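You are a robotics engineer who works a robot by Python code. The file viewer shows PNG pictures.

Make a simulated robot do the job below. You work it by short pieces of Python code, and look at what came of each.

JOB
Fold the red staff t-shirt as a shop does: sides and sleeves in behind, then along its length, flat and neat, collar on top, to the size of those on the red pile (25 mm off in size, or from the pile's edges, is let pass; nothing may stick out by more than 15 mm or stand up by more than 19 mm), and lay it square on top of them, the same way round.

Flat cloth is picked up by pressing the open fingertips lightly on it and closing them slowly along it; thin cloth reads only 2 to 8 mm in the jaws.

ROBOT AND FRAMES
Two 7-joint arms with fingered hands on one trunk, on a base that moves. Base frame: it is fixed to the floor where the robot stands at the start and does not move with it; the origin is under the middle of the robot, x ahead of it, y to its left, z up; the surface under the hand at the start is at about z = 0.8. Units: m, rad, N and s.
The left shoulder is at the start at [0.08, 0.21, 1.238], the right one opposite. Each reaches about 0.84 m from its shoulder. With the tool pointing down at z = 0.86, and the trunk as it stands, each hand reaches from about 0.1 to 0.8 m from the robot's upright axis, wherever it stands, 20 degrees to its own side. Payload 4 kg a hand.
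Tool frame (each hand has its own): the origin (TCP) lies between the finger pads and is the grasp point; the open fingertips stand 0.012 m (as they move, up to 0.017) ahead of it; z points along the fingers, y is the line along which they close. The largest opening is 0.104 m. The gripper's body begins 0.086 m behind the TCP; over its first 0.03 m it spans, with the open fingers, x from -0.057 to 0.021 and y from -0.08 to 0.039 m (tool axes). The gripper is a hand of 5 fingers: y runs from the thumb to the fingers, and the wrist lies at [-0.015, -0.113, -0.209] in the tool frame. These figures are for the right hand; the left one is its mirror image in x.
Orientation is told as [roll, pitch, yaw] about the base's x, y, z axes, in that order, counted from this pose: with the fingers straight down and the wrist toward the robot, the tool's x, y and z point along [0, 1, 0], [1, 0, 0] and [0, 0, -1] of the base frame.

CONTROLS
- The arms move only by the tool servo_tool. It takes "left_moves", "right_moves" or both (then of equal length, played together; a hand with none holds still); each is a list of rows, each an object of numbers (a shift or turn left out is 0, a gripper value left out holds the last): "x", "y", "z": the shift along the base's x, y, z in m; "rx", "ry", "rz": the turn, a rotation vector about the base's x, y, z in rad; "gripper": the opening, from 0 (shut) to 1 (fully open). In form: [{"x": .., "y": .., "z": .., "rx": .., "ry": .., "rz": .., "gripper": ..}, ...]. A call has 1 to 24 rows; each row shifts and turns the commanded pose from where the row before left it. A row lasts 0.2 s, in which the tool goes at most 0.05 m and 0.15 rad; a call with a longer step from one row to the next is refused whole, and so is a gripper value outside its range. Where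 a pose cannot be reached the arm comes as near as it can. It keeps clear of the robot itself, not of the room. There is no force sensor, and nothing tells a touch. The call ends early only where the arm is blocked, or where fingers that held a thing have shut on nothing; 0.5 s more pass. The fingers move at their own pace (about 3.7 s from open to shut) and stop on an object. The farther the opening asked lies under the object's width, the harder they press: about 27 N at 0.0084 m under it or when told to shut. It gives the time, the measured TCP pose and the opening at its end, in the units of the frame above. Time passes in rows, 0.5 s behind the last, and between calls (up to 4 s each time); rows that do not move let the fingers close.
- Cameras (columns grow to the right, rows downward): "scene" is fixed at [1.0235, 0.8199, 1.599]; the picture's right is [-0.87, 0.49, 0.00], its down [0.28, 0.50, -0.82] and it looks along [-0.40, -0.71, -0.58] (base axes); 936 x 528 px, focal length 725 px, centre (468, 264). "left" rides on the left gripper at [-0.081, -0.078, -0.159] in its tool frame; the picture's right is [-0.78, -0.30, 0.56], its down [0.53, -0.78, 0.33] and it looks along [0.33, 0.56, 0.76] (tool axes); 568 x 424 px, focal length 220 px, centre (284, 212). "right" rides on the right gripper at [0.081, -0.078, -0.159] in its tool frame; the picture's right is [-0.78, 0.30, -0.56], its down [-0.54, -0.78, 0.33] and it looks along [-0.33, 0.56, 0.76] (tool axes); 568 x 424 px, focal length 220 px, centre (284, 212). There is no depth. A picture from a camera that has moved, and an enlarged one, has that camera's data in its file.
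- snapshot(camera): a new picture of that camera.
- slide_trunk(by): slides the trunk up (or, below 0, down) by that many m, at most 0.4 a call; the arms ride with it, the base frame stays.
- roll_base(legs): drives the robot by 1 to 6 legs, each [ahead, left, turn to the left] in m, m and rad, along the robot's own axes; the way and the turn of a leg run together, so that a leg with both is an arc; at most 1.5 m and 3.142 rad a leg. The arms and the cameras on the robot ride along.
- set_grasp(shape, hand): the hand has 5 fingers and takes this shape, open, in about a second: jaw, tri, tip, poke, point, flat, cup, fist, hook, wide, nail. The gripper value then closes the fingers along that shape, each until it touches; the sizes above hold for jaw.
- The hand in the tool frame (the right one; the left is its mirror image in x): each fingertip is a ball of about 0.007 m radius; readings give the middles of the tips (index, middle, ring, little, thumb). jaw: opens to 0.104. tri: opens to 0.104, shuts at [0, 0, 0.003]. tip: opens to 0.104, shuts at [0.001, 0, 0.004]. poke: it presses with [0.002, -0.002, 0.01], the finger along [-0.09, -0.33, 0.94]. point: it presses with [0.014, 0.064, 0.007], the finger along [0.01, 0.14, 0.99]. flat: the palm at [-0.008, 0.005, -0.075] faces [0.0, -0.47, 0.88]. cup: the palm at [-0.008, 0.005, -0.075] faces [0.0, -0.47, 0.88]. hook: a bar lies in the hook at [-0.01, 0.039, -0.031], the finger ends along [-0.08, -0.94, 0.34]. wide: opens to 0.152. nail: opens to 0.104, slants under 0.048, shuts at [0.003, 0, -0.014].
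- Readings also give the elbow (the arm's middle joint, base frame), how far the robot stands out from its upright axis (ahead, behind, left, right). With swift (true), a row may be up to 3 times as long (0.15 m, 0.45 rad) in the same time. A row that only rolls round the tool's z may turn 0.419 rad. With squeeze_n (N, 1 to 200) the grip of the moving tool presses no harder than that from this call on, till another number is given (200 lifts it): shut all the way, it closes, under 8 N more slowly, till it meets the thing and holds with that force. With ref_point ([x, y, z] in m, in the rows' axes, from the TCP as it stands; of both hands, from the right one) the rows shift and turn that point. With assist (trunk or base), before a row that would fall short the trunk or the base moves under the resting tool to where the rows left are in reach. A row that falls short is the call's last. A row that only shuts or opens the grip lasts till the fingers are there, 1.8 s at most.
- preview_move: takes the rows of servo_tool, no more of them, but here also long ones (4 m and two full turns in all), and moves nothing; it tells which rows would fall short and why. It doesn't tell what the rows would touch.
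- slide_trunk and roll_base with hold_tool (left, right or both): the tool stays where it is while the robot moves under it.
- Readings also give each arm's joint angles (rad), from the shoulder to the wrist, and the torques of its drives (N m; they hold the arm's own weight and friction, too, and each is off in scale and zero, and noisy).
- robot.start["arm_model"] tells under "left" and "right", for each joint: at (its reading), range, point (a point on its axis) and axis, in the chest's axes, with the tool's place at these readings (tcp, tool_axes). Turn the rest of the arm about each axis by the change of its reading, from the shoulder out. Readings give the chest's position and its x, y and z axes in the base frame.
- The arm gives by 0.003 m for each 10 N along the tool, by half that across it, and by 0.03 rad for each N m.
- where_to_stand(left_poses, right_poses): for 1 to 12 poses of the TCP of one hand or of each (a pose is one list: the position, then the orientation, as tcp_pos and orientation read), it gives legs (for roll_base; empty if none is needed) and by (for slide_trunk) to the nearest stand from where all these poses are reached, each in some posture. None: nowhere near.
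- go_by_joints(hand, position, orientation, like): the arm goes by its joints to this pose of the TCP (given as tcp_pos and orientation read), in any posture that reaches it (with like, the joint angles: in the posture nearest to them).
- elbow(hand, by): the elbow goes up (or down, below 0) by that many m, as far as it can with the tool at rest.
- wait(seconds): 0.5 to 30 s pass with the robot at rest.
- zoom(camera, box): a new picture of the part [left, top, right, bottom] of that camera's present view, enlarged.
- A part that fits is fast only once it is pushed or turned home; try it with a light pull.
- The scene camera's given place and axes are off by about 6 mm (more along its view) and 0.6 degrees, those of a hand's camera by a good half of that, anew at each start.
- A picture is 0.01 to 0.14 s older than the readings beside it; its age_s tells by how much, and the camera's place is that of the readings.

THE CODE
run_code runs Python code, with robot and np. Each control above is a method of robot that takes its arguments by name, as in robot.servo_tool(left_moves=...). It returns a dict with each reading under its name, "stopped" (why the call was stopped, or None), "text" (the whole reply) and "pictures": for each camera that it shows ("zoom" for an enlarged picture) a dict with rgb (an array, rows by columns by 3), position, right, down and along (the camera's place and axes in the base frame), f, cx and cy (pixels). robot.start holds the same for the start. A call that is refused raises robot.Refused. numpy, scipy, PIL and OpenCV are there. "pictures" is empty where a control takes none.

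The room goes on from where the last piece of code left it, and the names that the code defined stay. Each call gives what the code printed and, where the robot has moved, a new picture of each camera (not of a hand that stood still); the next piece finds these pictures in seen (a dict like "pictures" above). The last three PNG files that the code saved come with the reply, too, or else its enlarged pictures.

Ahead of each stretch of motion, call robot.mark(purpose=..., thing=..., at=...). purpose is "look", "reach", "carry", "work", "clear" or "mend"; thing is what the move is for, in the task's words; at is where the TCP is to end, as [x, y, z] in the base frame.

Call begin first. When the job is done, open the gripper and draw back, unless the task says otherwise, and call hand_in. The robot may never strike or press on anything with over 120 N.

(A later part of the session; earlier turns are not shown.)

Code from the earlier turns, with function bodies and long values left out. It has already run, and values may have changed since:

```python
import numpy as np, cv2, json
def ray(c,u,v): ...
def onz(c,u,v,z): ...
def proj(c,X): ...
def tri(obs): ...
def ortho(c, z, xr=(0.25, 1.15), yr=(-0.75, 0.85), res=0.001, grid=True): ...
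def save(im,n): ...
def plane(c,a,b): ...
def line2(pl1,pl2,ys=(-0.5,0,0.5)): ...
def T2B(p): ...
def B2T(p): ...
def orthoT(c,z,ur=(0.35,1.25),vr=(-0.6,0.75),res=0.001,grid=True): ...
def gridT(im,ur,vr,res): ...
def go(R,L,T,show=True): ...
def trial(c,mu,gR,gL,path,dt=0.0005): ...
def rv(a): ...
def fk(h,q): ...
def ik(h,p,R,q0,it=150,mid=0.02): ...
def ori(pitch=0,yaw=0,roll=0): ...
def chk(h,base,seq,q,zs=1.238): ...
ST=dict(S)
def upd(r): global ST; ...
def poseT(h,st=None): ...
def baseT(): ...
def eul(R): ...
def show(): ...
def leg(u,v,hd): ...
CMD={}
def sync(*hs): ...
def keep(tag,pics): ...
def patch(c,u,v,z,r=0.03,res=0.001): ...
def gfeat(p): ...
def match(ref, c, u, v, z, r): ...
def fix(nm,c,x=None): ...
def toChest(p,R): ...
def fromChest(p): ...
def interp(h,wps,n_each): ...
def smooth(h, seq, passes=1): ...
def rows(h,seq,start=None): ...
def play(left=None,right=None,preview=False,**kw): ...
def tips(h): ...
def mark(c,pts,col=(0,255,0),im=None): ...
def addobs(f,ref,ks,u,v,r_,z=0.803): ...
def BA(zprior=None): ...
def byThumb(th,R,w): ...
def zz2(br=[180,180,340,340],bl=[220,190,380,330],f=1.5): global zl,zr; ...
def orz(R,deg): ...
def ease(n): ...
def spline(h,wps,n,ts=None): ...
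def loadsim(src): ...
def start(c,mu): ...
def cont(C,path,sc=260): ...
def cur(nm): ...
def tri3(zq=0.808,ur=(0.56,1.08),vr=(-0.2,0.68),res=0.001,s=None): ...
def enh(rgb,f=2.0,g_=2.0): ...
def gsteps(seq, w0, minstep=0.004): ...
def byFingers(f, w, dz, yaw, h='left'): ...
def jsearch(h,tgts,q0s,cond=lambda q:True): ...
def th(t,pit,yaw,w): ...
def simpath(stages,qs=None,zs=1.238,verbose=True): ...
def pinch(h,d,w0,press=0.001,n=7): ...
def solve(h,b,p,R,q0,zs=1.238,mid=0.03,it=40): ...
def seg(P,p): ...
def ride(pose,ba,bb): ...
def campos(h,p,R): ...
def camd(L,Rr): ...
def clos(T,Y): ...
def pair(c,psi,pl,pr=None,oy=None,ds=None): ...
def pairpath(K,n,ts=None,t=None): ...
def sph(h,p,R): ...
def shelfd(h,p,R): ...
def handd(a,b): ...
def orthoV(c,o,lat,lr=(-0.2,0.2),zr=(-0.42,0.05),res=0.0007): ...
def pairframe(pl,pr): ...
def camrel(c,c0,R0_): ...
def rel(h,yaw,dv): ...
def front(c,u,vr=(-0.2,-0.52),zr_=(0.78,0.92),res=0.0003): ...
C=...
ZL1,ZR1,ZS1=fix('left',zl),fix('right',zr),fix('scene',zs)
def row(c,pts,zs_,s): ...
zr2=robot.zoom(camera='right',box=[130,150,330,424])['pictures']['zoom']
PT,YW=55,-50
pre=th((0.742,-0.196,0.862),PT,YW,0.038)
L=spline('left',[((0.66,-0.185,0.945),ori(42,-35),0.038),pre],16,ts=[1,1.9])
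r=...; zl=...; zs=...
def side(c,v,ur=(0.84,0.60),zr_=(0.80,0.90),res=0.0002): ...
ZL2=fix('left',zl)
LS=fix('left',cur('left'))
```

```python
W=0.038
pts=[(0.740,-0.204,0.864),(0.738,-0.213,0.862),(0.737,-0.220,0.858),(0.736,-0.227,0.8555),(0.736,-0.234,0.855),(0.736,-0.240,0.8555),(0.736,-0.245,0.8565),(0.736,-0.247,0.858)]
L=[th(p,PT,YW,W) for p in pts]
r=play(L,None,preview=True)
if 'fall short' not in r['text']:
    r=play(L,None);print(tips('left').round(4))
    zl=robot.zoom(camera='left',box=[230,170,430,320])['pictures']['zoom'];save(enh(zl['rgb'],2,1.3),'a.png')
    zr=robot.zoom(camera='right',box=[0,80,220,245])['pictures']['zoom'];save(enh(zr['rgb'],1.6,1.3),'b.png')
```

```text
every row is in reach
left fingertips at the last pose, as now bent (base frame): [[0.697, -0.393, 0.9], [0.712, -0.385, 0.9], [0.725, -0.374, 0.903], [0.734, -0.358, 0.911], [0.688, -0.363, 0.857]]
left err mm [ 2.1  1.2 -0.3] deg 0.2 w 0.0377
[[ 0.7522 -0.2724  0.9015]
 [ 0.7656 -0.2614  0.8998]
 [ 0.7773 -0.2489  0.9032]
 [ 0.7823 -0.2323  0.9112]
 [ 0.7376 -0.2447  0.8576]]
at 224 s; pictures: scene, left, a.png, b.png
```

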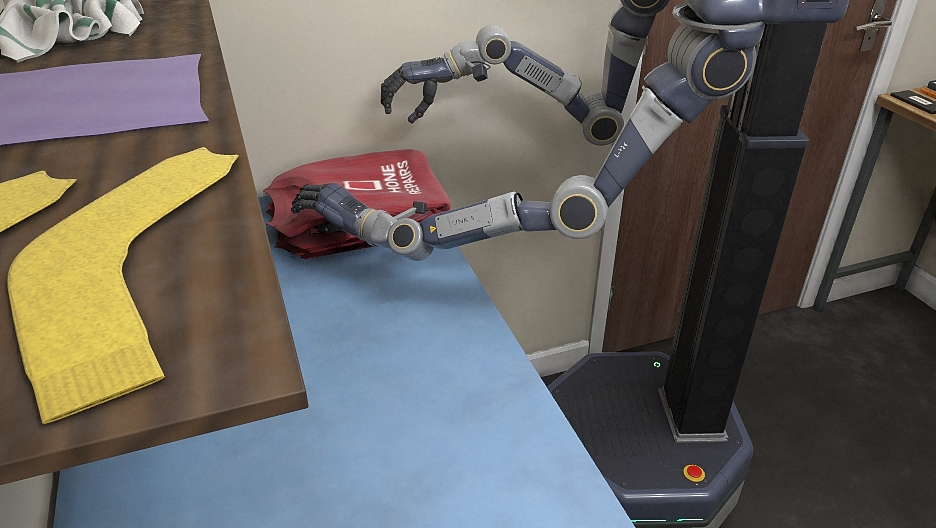

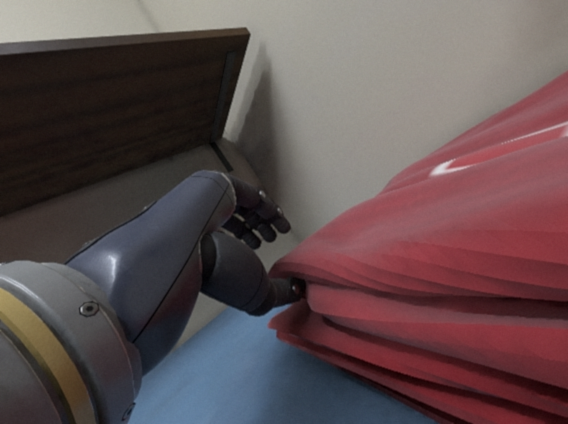

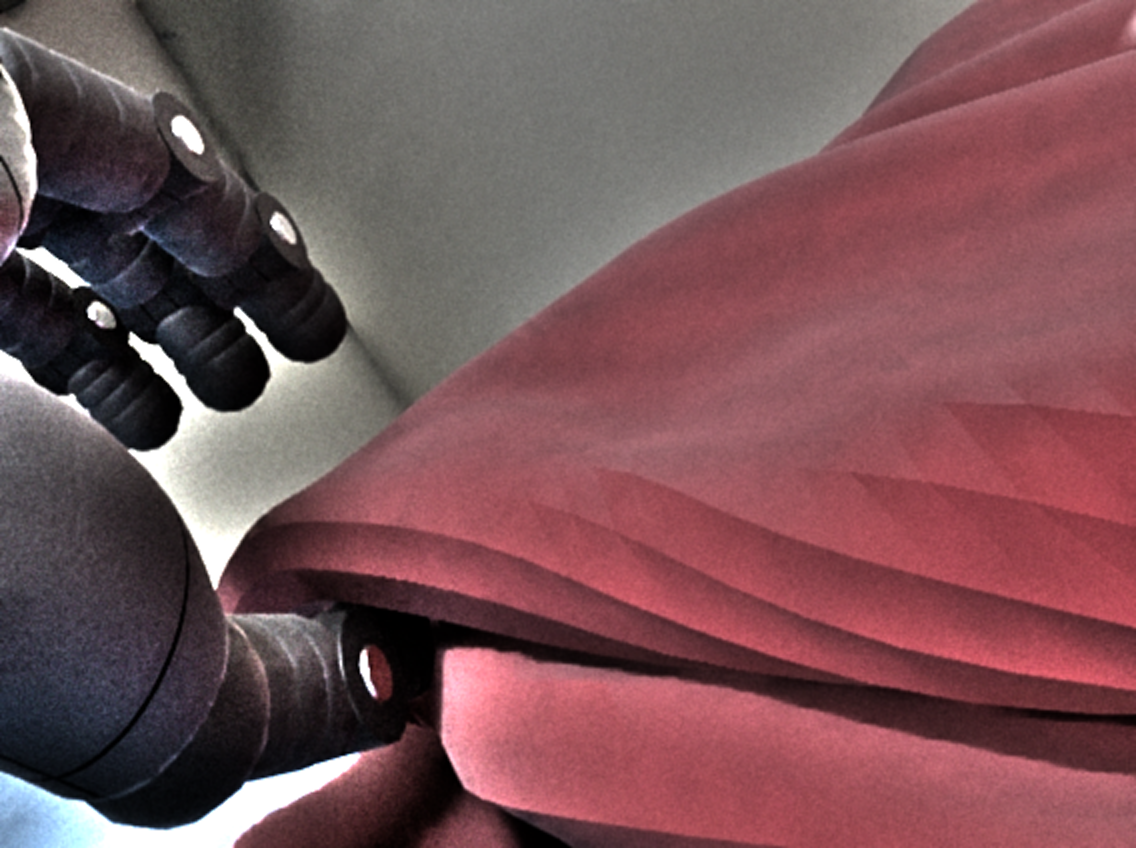

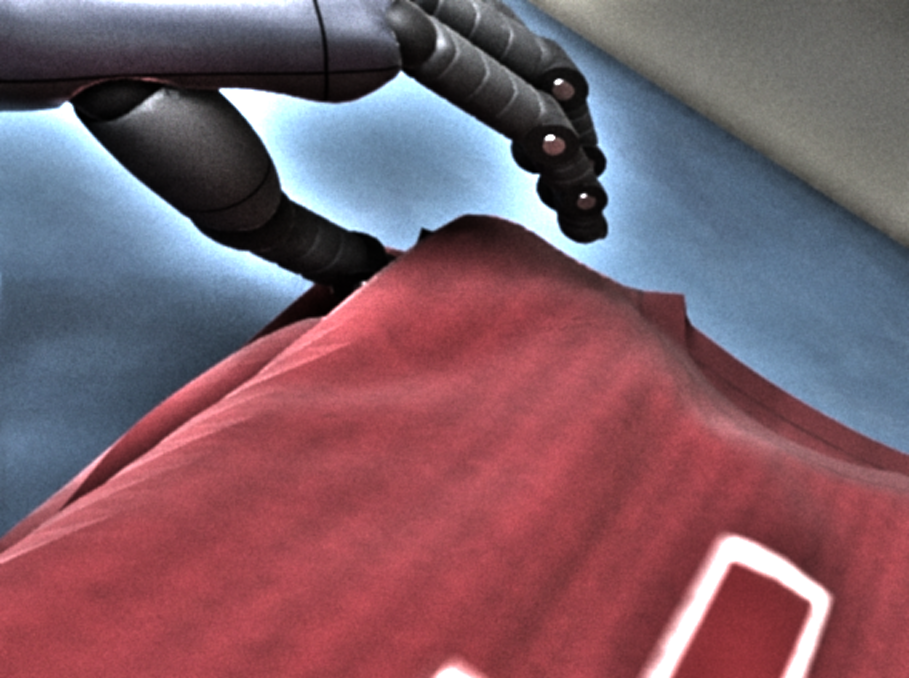

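```python
seq=[((0.736,-0.248,0.861),0.033),((0.736,-0.249,0.865),0.028),((0.736,-0.250,0.868),0.023),((0.736,-0.250,0.870),0.018),((0.736,-0.250,0.871),0.012)]
L=[th(p,PT,YW,w) for p,w in seq]
pc,Rc,_=th((0.736,-0.250,0.871),PT,YW,0.007);L+=[(pc,Rc,0.0)]*3
r=play(L,None,preview=True)
if 'fall short' not in r['text']:
    robot.mark(purpose='work',thing='red staff t-shirt: draw its top half even with the under half',at=T2B(pc+[-0.004,0.017,0]).round(3).tolist())
    r=play(L,None,squeeze_n=10);print(tips('left').round(4))
    if 0.003<ST['left_grip_width']<0.0095:
        L=spline('left',[(pc+[-0.004,0.017,0.002],Rc,0.0)],7);r=play(L,None)
    zl=robot.zoom(camera='left',box=[230,170,430,320])['pictures']['zoom'];save(enh(zl['rgb'],2,1.3),'a.png')
    Pr=cur('right');zr=robot.zoom(camera='right',box=[0,80,220,245])['pictures']['zoom'];save(enh(zr['rgb'],1.6,1.3),'b.png')
    save(np.concatenate([orthoT(fix('right',Pr),0.86,(0.42,0.9),(-0.56,-0.16),0.0007),orthoT(C['right'],0.86,(0.42,0.9),(-0.56,-0.16),0.0007)],1),'o.png')
```

```text
every row is in reach
left fingertips at the last pose, as now bent (base frame): [[0.692, -0.389, 0.901], [0.707, -0.38, 0.901], [0.72, -0.369, 0.904], [0.729, -0.354, 0.911], [0.682, -0.359, 0.858]]
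left err mm [ 2.1  0.8 -0.1] deg 0.1 w 0.0
[[ 0.7392 -0.2608  0.8818]
 [ 0.7524 -0.249   0.8829]
 [ 0.7619 -0.2341  0.8806]
 [ 0.7666 -0.2178  0.8897]
 [ 0.737  -0.2495  0.8692]]
at 229 s; pictures: scene, left, a.png, b.png, o.png
```

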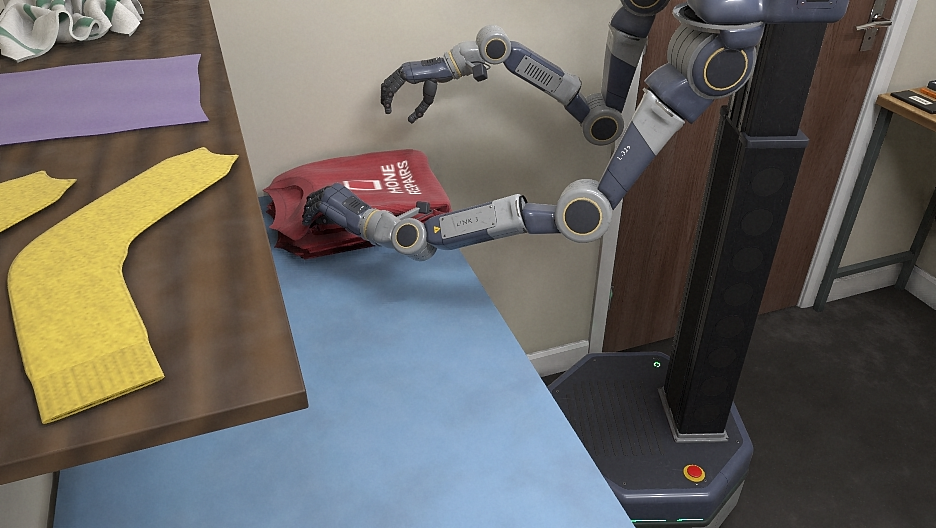

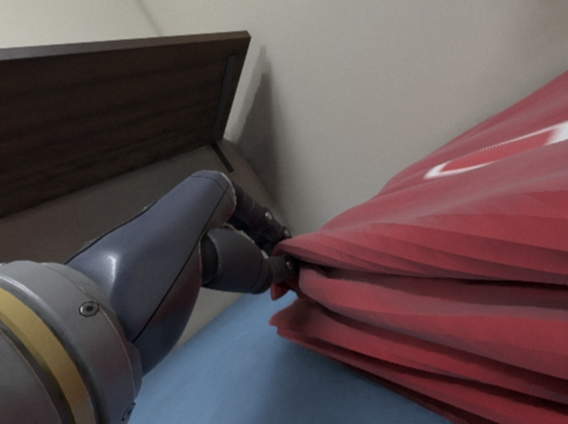

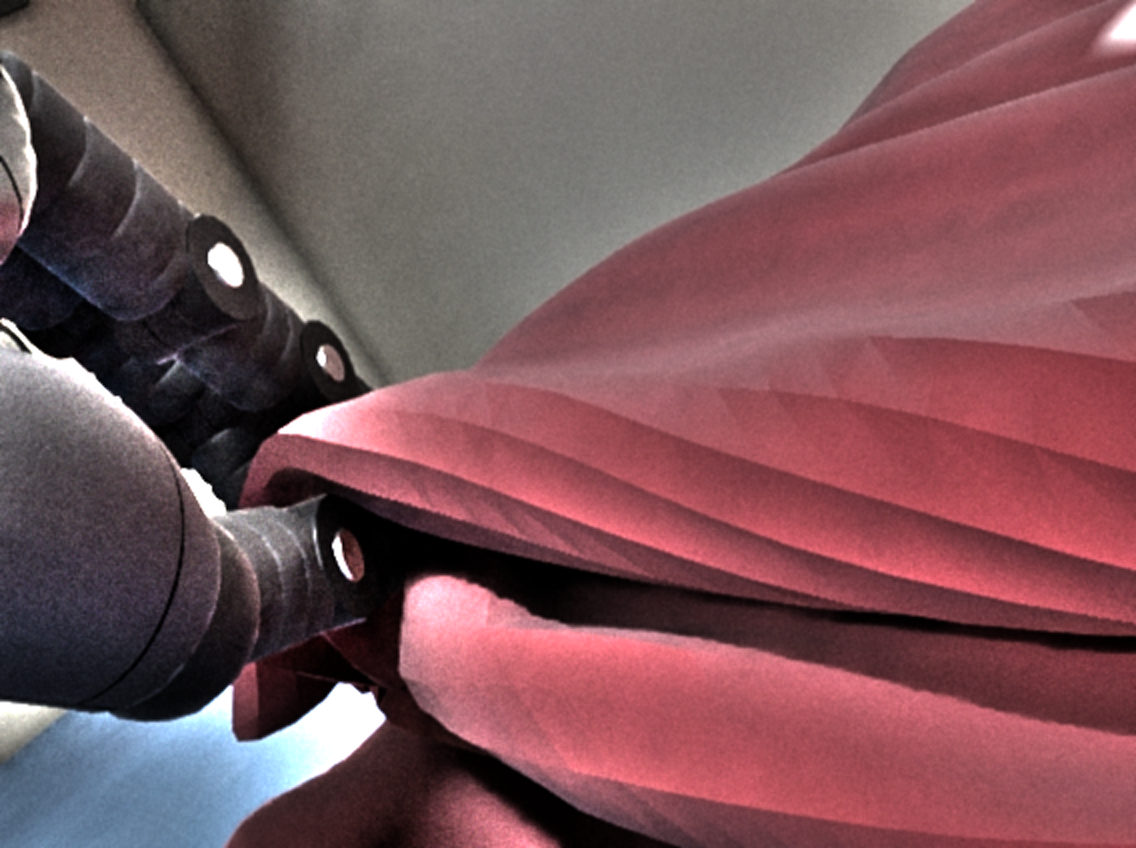

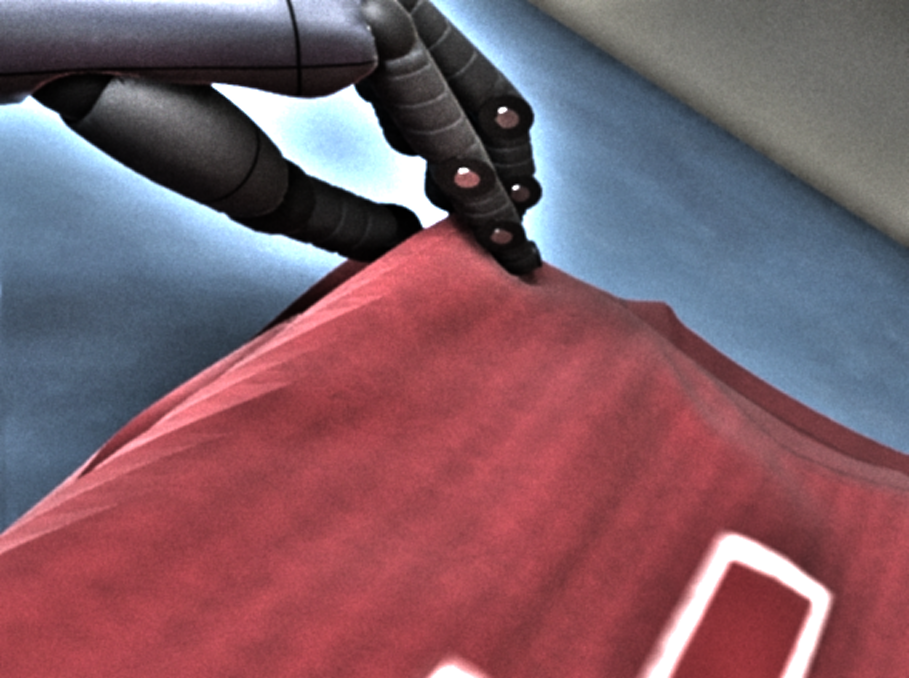

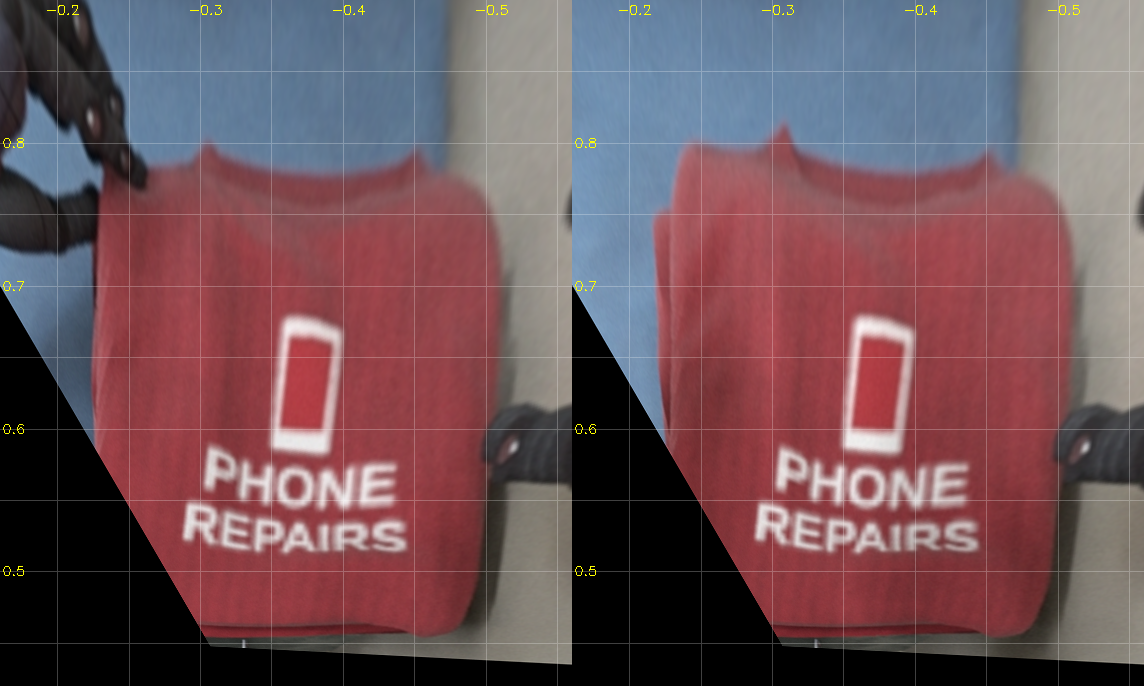

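```python
L=spline('left',[(pc+[-0.003,0.013,0.001],Rc,0.0)],6);r=play(L,None)
def look2():
    global Pr,zl,zr,zs
    zl=robot.zoom(camera='left',box=[230,170,430,320])['pictures']['zoom'];save(enh(zl['rgb'],2,1.3),'a.png')
    zs=robot.zoom(camera='scene',box=[245,135,485,275])['pictures']['zoom'];save(enh(zs['rgb'],1.7,1.2),'b.png')
    Pr=cur('right')
    save(np.concatenate([orthoT(fix('right',Pr),0.86,(0.42,0.9),(-0.56,-0.16),0.0007),orthoT(C['right'],0.86,(0.42,0.9),(-0.56,-0.16),0.0007)],1),'o.png')
look2()
```

```text
left err mm [ 1.9  1.2 -0.2] deg 0.2 w 0.0
at 236 s; pictures: scene, left, a.png, b.png, o.png
```

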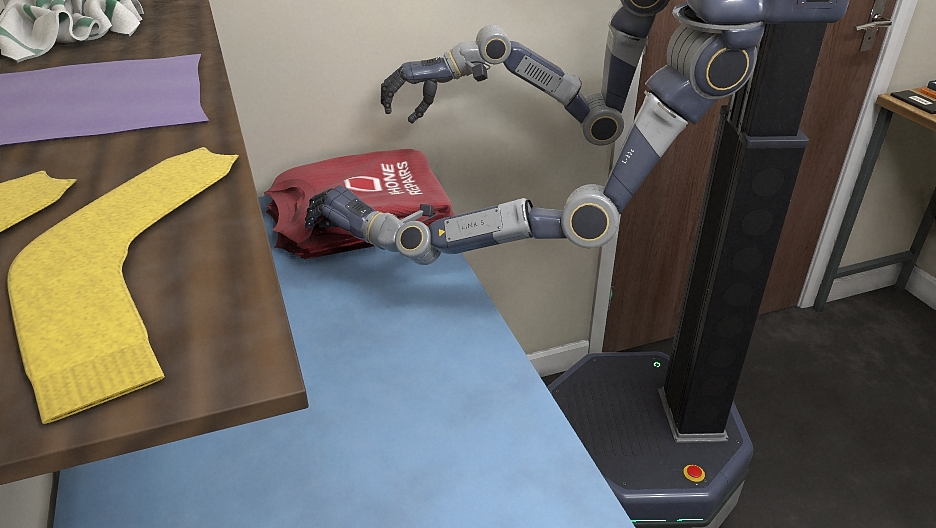

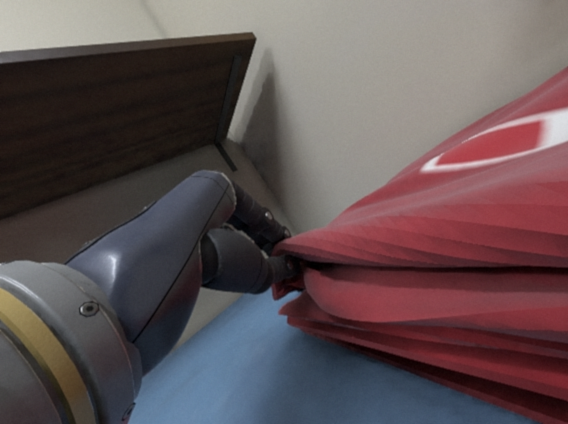

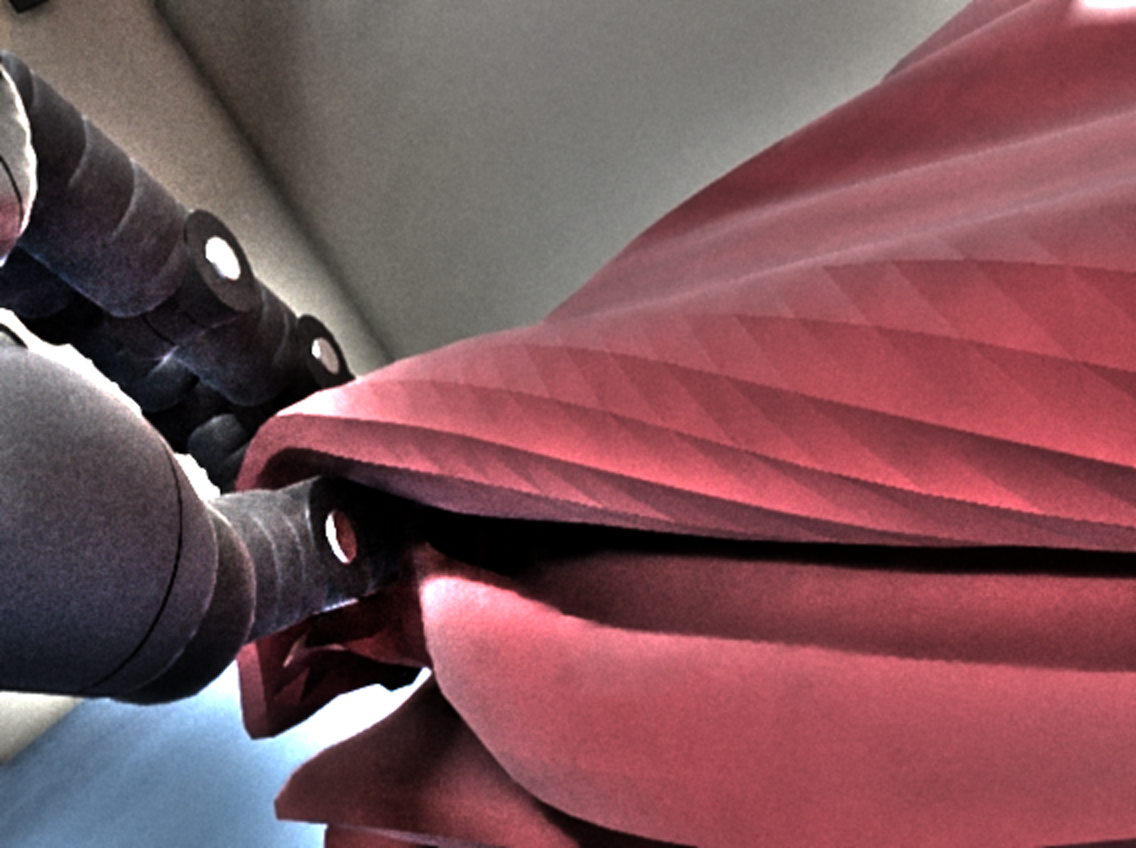

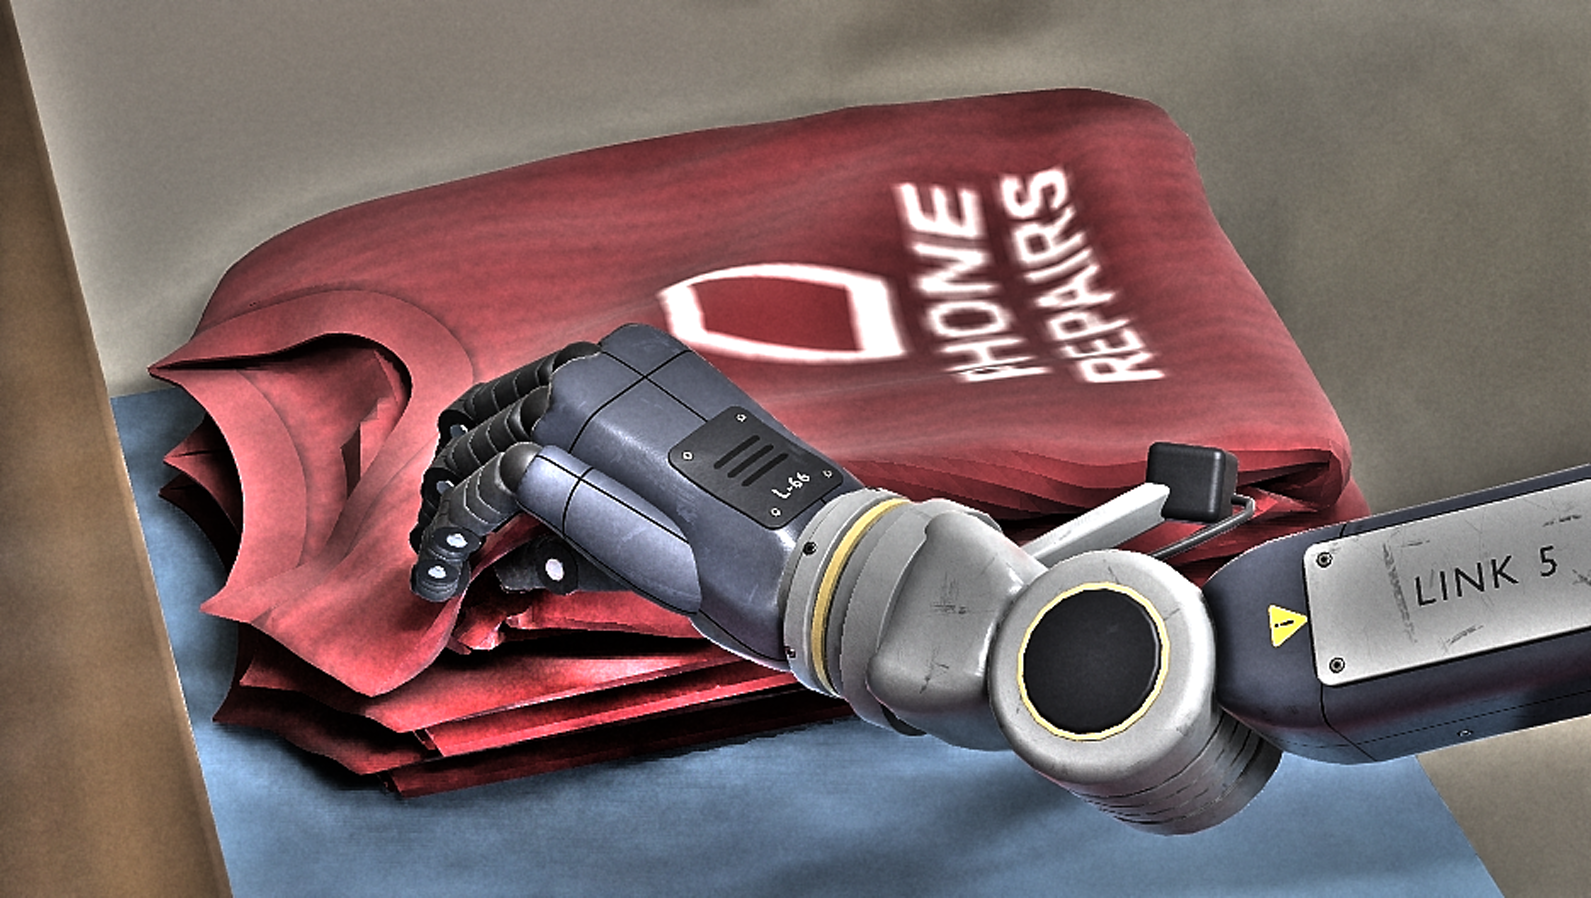

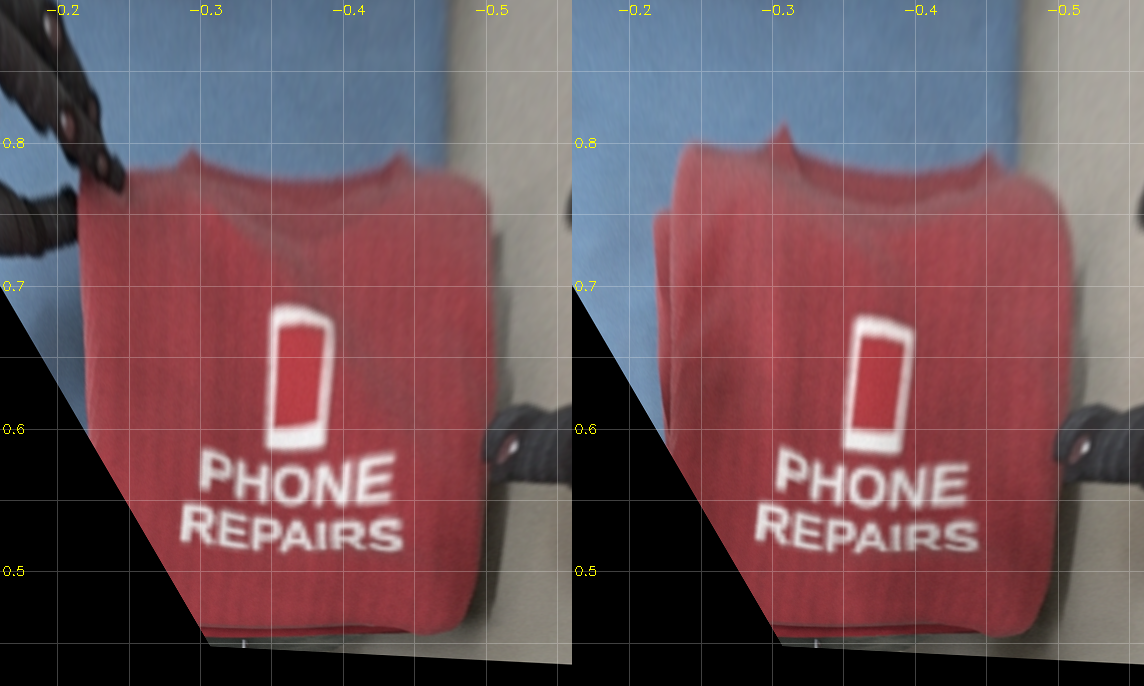

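```python
seq=[((0.734,-0.237,0.868),0.012),((0.735,-0.237,0.864),0.018),((0.735,-0.237,0.861),0.024),((0.736,-0.236,0.859),0.030),((0.736,-0.233,0.858),0.036),((0.737,-0.227,0.857),0.036),((0.738,-0.219,0.857),0.036),((0.738,-0.210,0.858),0.036),((0.738,-0.199,0.861),0.036),((0.736,-0.188,0.867),0.036),((0.733,-0.180,0.875),0.036)]
L=[th(p,PT,YW,w) for p,w in seq]
r=play(L,None,preview=True)
if 'fall short' not in r['text']:
    robot.mark(purpose='clear',thing='red staff t-shirt: let go of its left edge',at=T2B(L[-1][0]).round(3).tolist())
    r=play(L,None);look2()
```

```text
every row is in reach
left fingertips at the last pose, as now bent (base frame): [[0.7, -0.317, 0.899], [0.715, -0.308, 0.9], [0.725, -0.294, 0.896], [0.733, -0.278, 0.905], [0.7, -0.305, 0.887]]
left err mm [ 1.6  1.6 -0.2] deg 0.1 w 0.0347
at 243 s; pictures: scene, left, a.png, b.png, o.png
```

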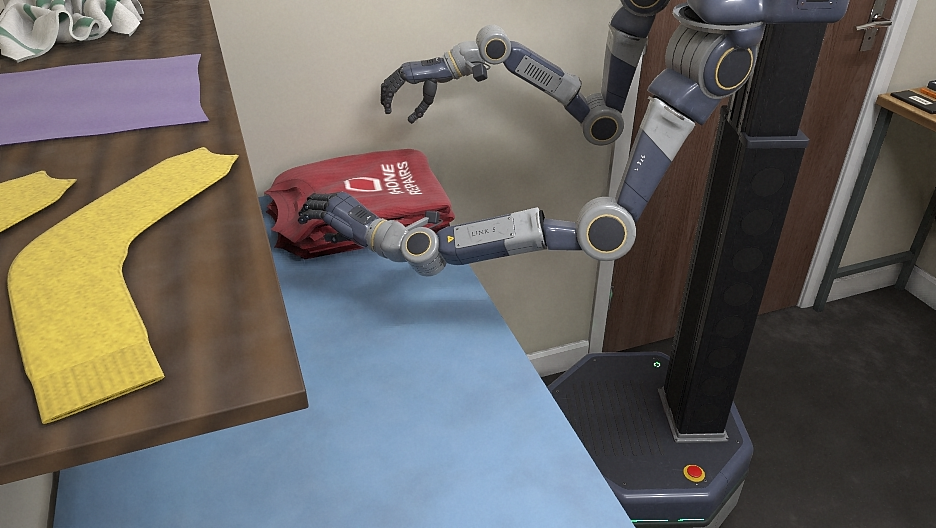

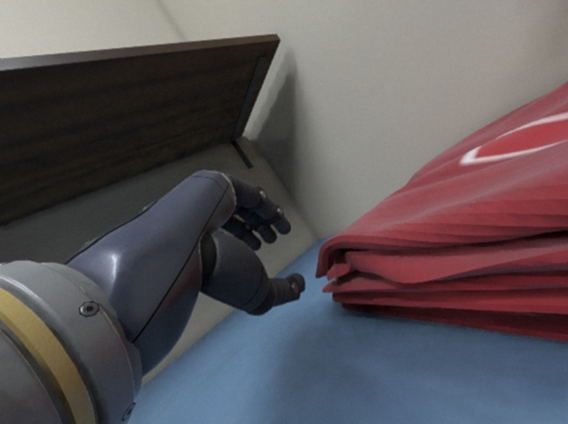

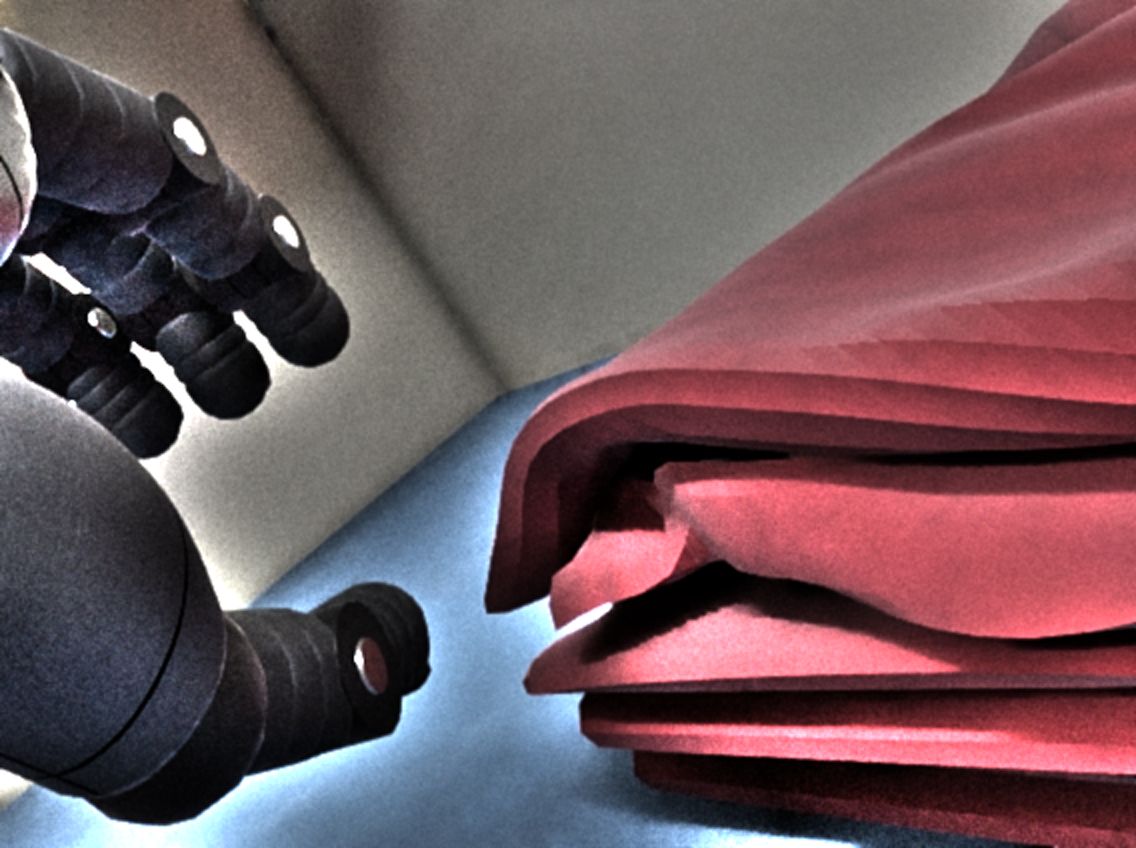

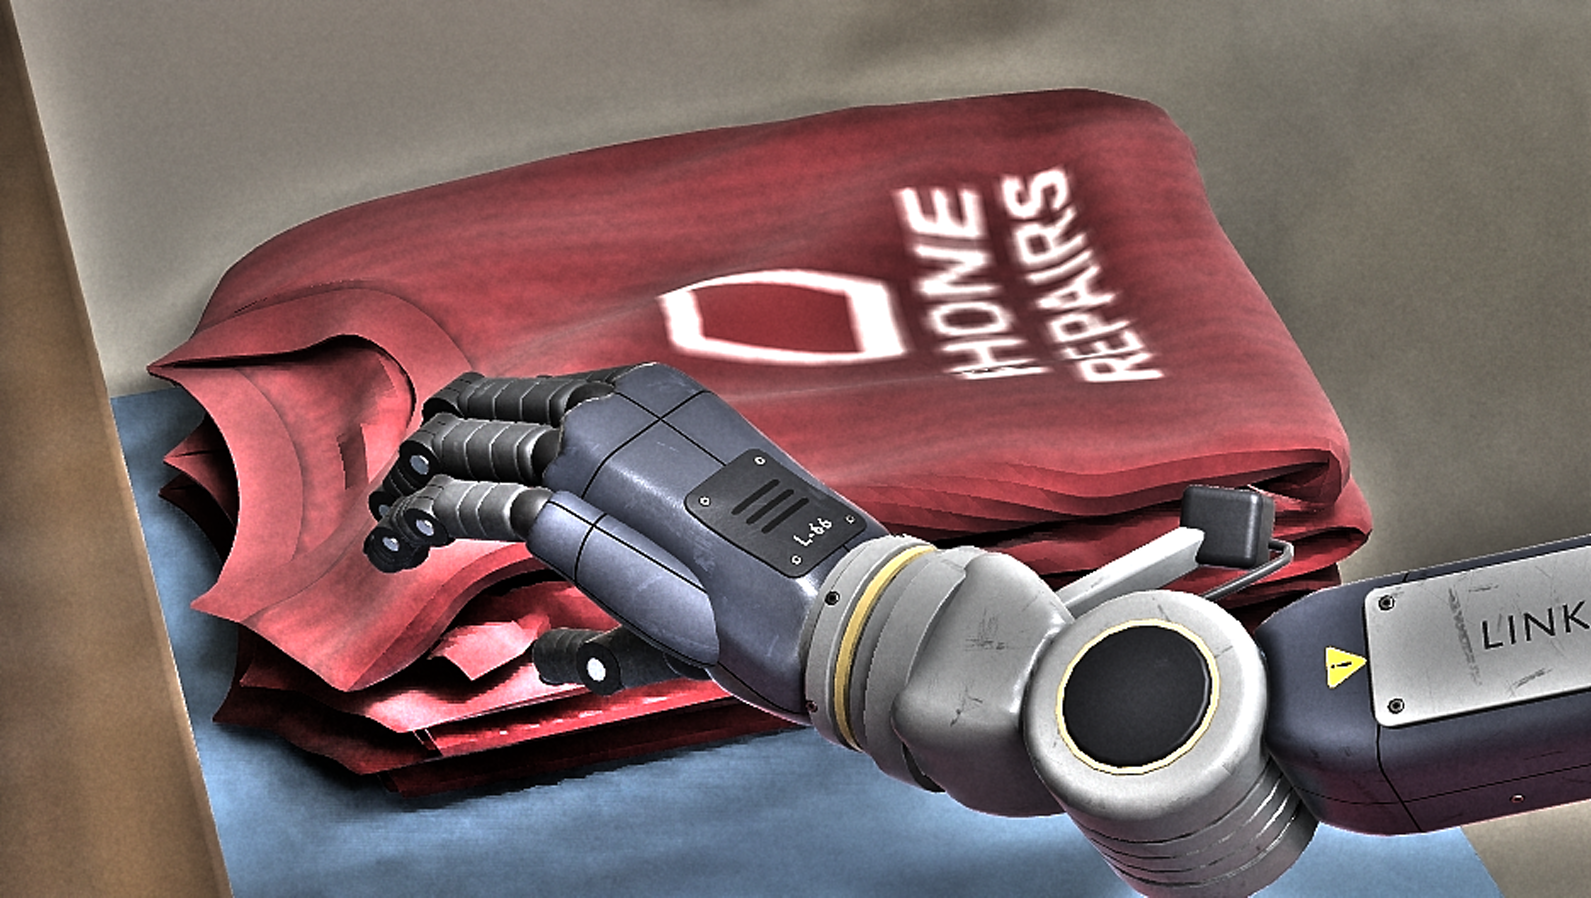

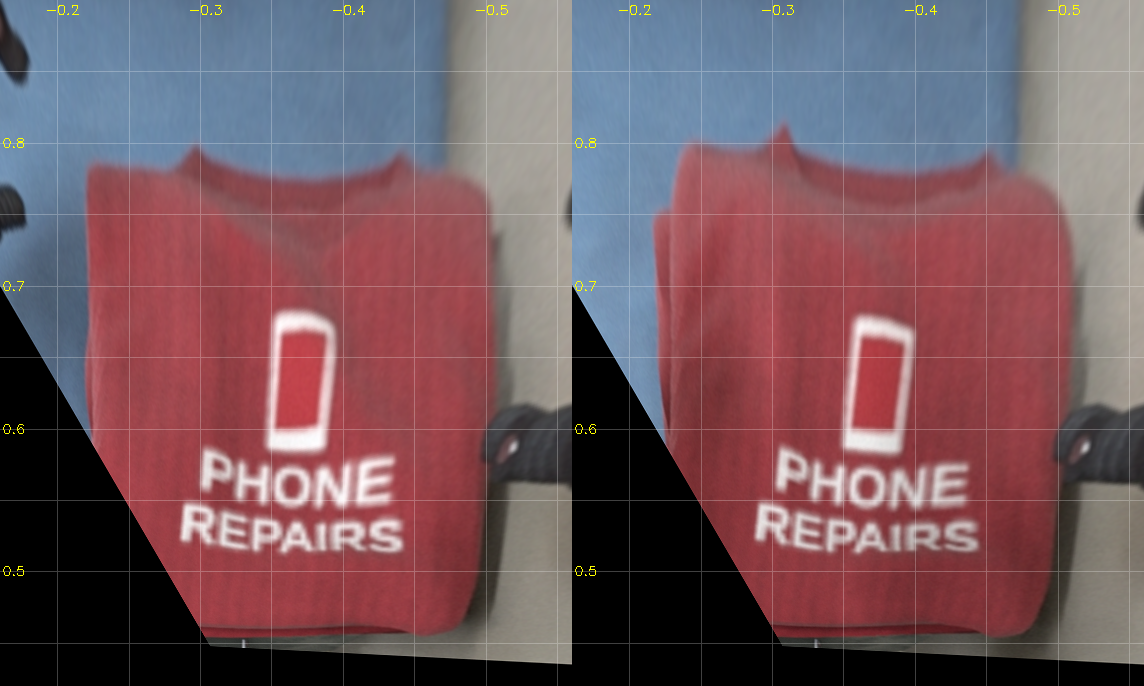

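```python
zl=robot.zoom(camera='left',box=[368,50,568,230])['pictures']['zoom'];zr=robot.zoom(camera='right',box=[90,130,290,300])['pictures']['zoom'];zs=robot.zoom(camera='scene',box=[270,145,420,225])['pictures']['zoom']
ZL3,ZR3,ZS3=fix('left',zl),fix('right',zr),fix('scene',zs)
def logo(c,seed):
    g=c['rgb'][...,1].astype(float)/(c['rgb'][...,0].astype(float)+1);m=(cv2.GaussianBlur(g,(0,0),1.2)>0.68).astype(np.uint8)
    n,lab=cv2.connectedComponents(m);x,y=np.round(proj(c,T2B(seed))).astype(int);ys,xs=np.nonzero(lab>0);k=np.argmin((xs-x)**2+(ys-y)**2)
    mm=(lab==lab[ys[k],xs[k]]).astype(np.uint8);cs_,_=cv2.findContours(mm,cv2.RETR_EXTERNAL,cv2.CHAIN_APPROX_NONE);return cs_[0][:,0]+0.5
cr_=logo(ZR3,[0.66,-0.365,0.877]);cs2=logo(ZS3,[0.66,-0.365,0.877])
def match(ca,A,cb,B,zr_=(0.845,0.9)):
    from scipy.spatial import cKDTree
    t=cKDTree(B);out=[]
    for x,y in A[::25]:
        zs_=np.arange(*zr_,0.0005);X=np.array([onz(ca,x,y,z) for z in zs_]);d=t.query(proj(cb,X))[0]
        ks=[k for k in range(1,len(d)-1) if d[k]<=d[k-1] and d[k]<d[k+1] and d[k]<1.5];out.append([B2T(X[k]).round(3).tolist() for k in ks])
    return out
for o in match(ZR3,cr_,ZS3,cs2): print(o)
save(enh(zl['rgb'],1.8,1.3),'a.png');save(enh(zr['rgb'],1.8,1.6),'c.png')
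LS=fix('left',cur('left'));save(side(LS,-0.224,(0.84,0.56),res=0.00025),'b.png');print(B2T(LS['position']))
```

```text
[[0.665, -0.351, 0.872], [0.636, -0.347, 0.896]]
[[0.649, -0.349, 0.866], [0.619, -0.345, 0.893]]
[[0.633, -0.348, 0.861], [0.605, -0.344, 0.889]]
[[0.616, -0.347, 0.859], [0.595, -0.344, 0.882]]
[[0.601, -0.347, 0.857], [0.592, -0.345, 0.867]]
[]
[[0.593, -0.362, 0.848], [0.588, -0.361, 0.854]]
[[0.587, -0.373, 0.855]]
[[0.586, -0.384, 0.858]]
[[0.593, -0.387, 0.865]]
[[0.606, -0.388, 0.869]]
[[0.622, -0.388, 0.873]]
[[0.66, -0.396, 0.857], [0.641, -0.39, 0.873]]
[[0.663, -0.386, 0.87], [0.659, -0.385, 0.874]]
[[0.665, -0.369, 0.874], [0.651, -0.366, 0.886]]
[[0.666, -0.355, 0.873], [0.64, -0.351, 0.894]]
[ 0.56785166 -0.10757759  0.92410211]
at 243 s; pictures: a.png, c.png, b.png
```

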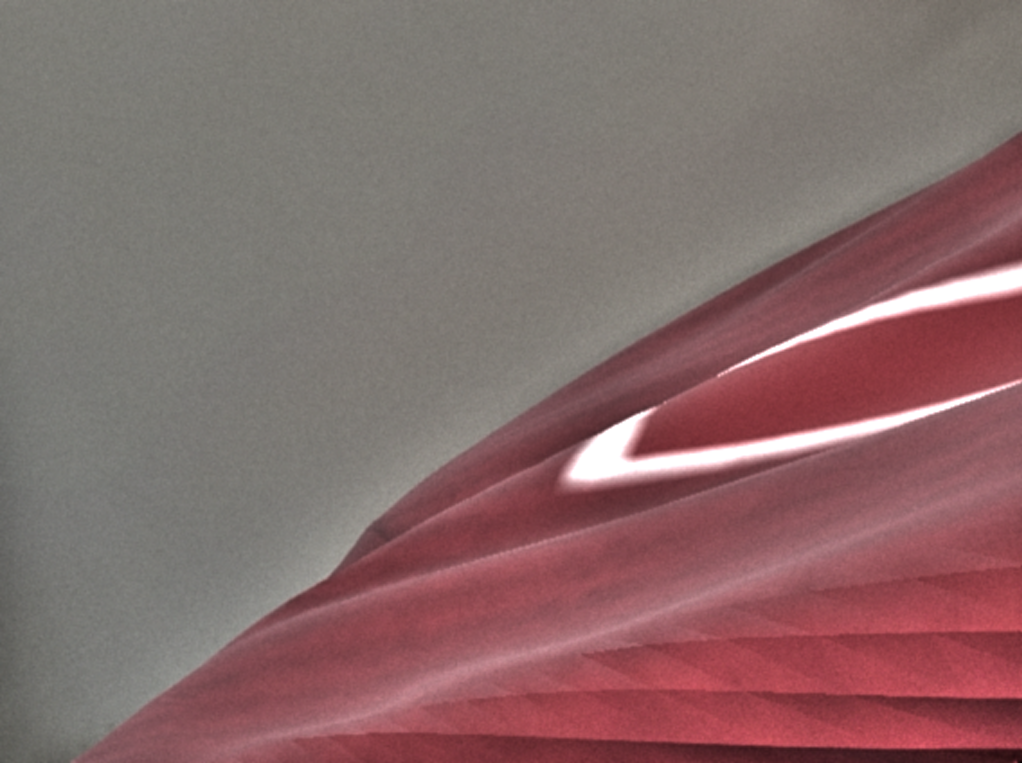

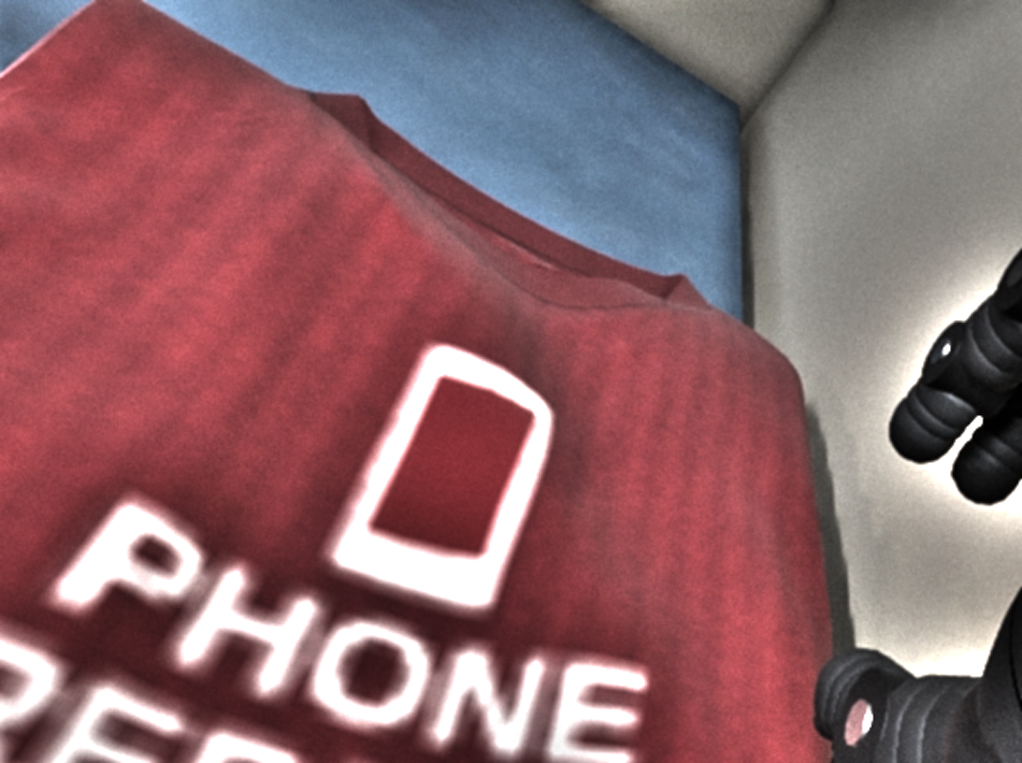

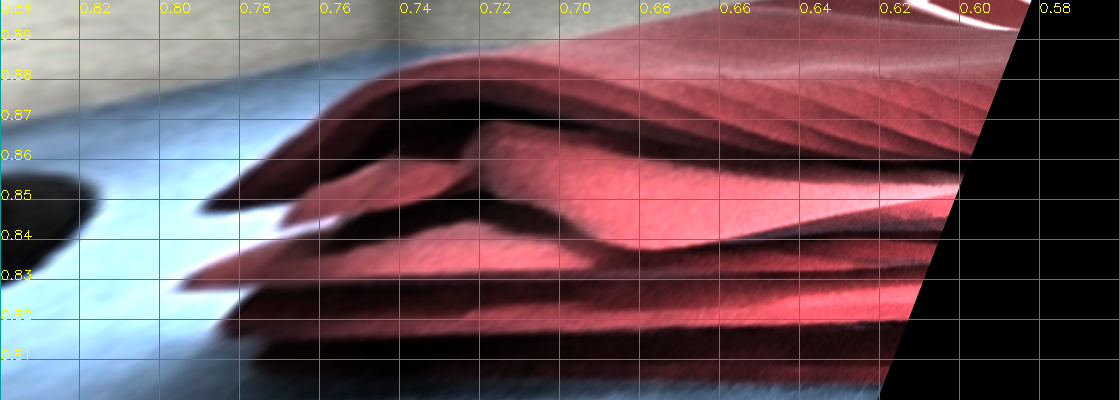

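```python
robot.mark(purpose='reach',thing='red staff t-shirt: pat its left side flat',at=T2B([0.69,-0.25,0.80]).round(3).tolist())
r=upd(robot.set_grasp(shape='flat',hand='left'));show();print(ST['left_fingertips'])
F=np.array(ST['left_fingertips']);n=np.array([0,-0.47,0.88]);print('along the palm normal: tips',(F@n).round(4),'palm',np.array([0.008,0.005,-0.075])@n)
zs=robot.zoom(camera='scene',box=[255,150,455,280])['pictures']['zoom'];save(enh(zs['rgb'],1.6,1.1),'a.png')
```

```text
t 244.2 base [  0.031  -0.071 -18.575] chest z 1.2397
left [ 0.7419 -0.187   0.8977] z-axis [ 0.528 -0.628 -0.572] y-axis [ 0.368 -0.438  0.82 ] w 0.096 elb [0.33 0.13 0.98] q [0.382, 0.611, -0.642, 0.782, -0.677, 0.557, 0.986]
right [ 0.5206 -0.4192  0.9905] z-axis [ 0.459 -0.102 -0.883] y-axis [ 0.864 -0.182  0.47 ] w 0.0389 elb [ 0.08 -0.34  0.95] q [0.286, 0.276, -0.328, 1.876, 0.136, -1.0, -0.035]
[[-0.0108, 0.092, -0.019], [0.0102, 0.0998, -0.0128], [0.0318, 0.0908, -0.0176], [0.0539, 0.0693, -0.0292], [-0.0458, 0.0537, -0.0476]]
along the palm normal: tips [-0.06   -0.0582 -0.0582 -0.0583 -0.0671] palm -0.06835
at 244 s; pictures: scene, left, a.png
```

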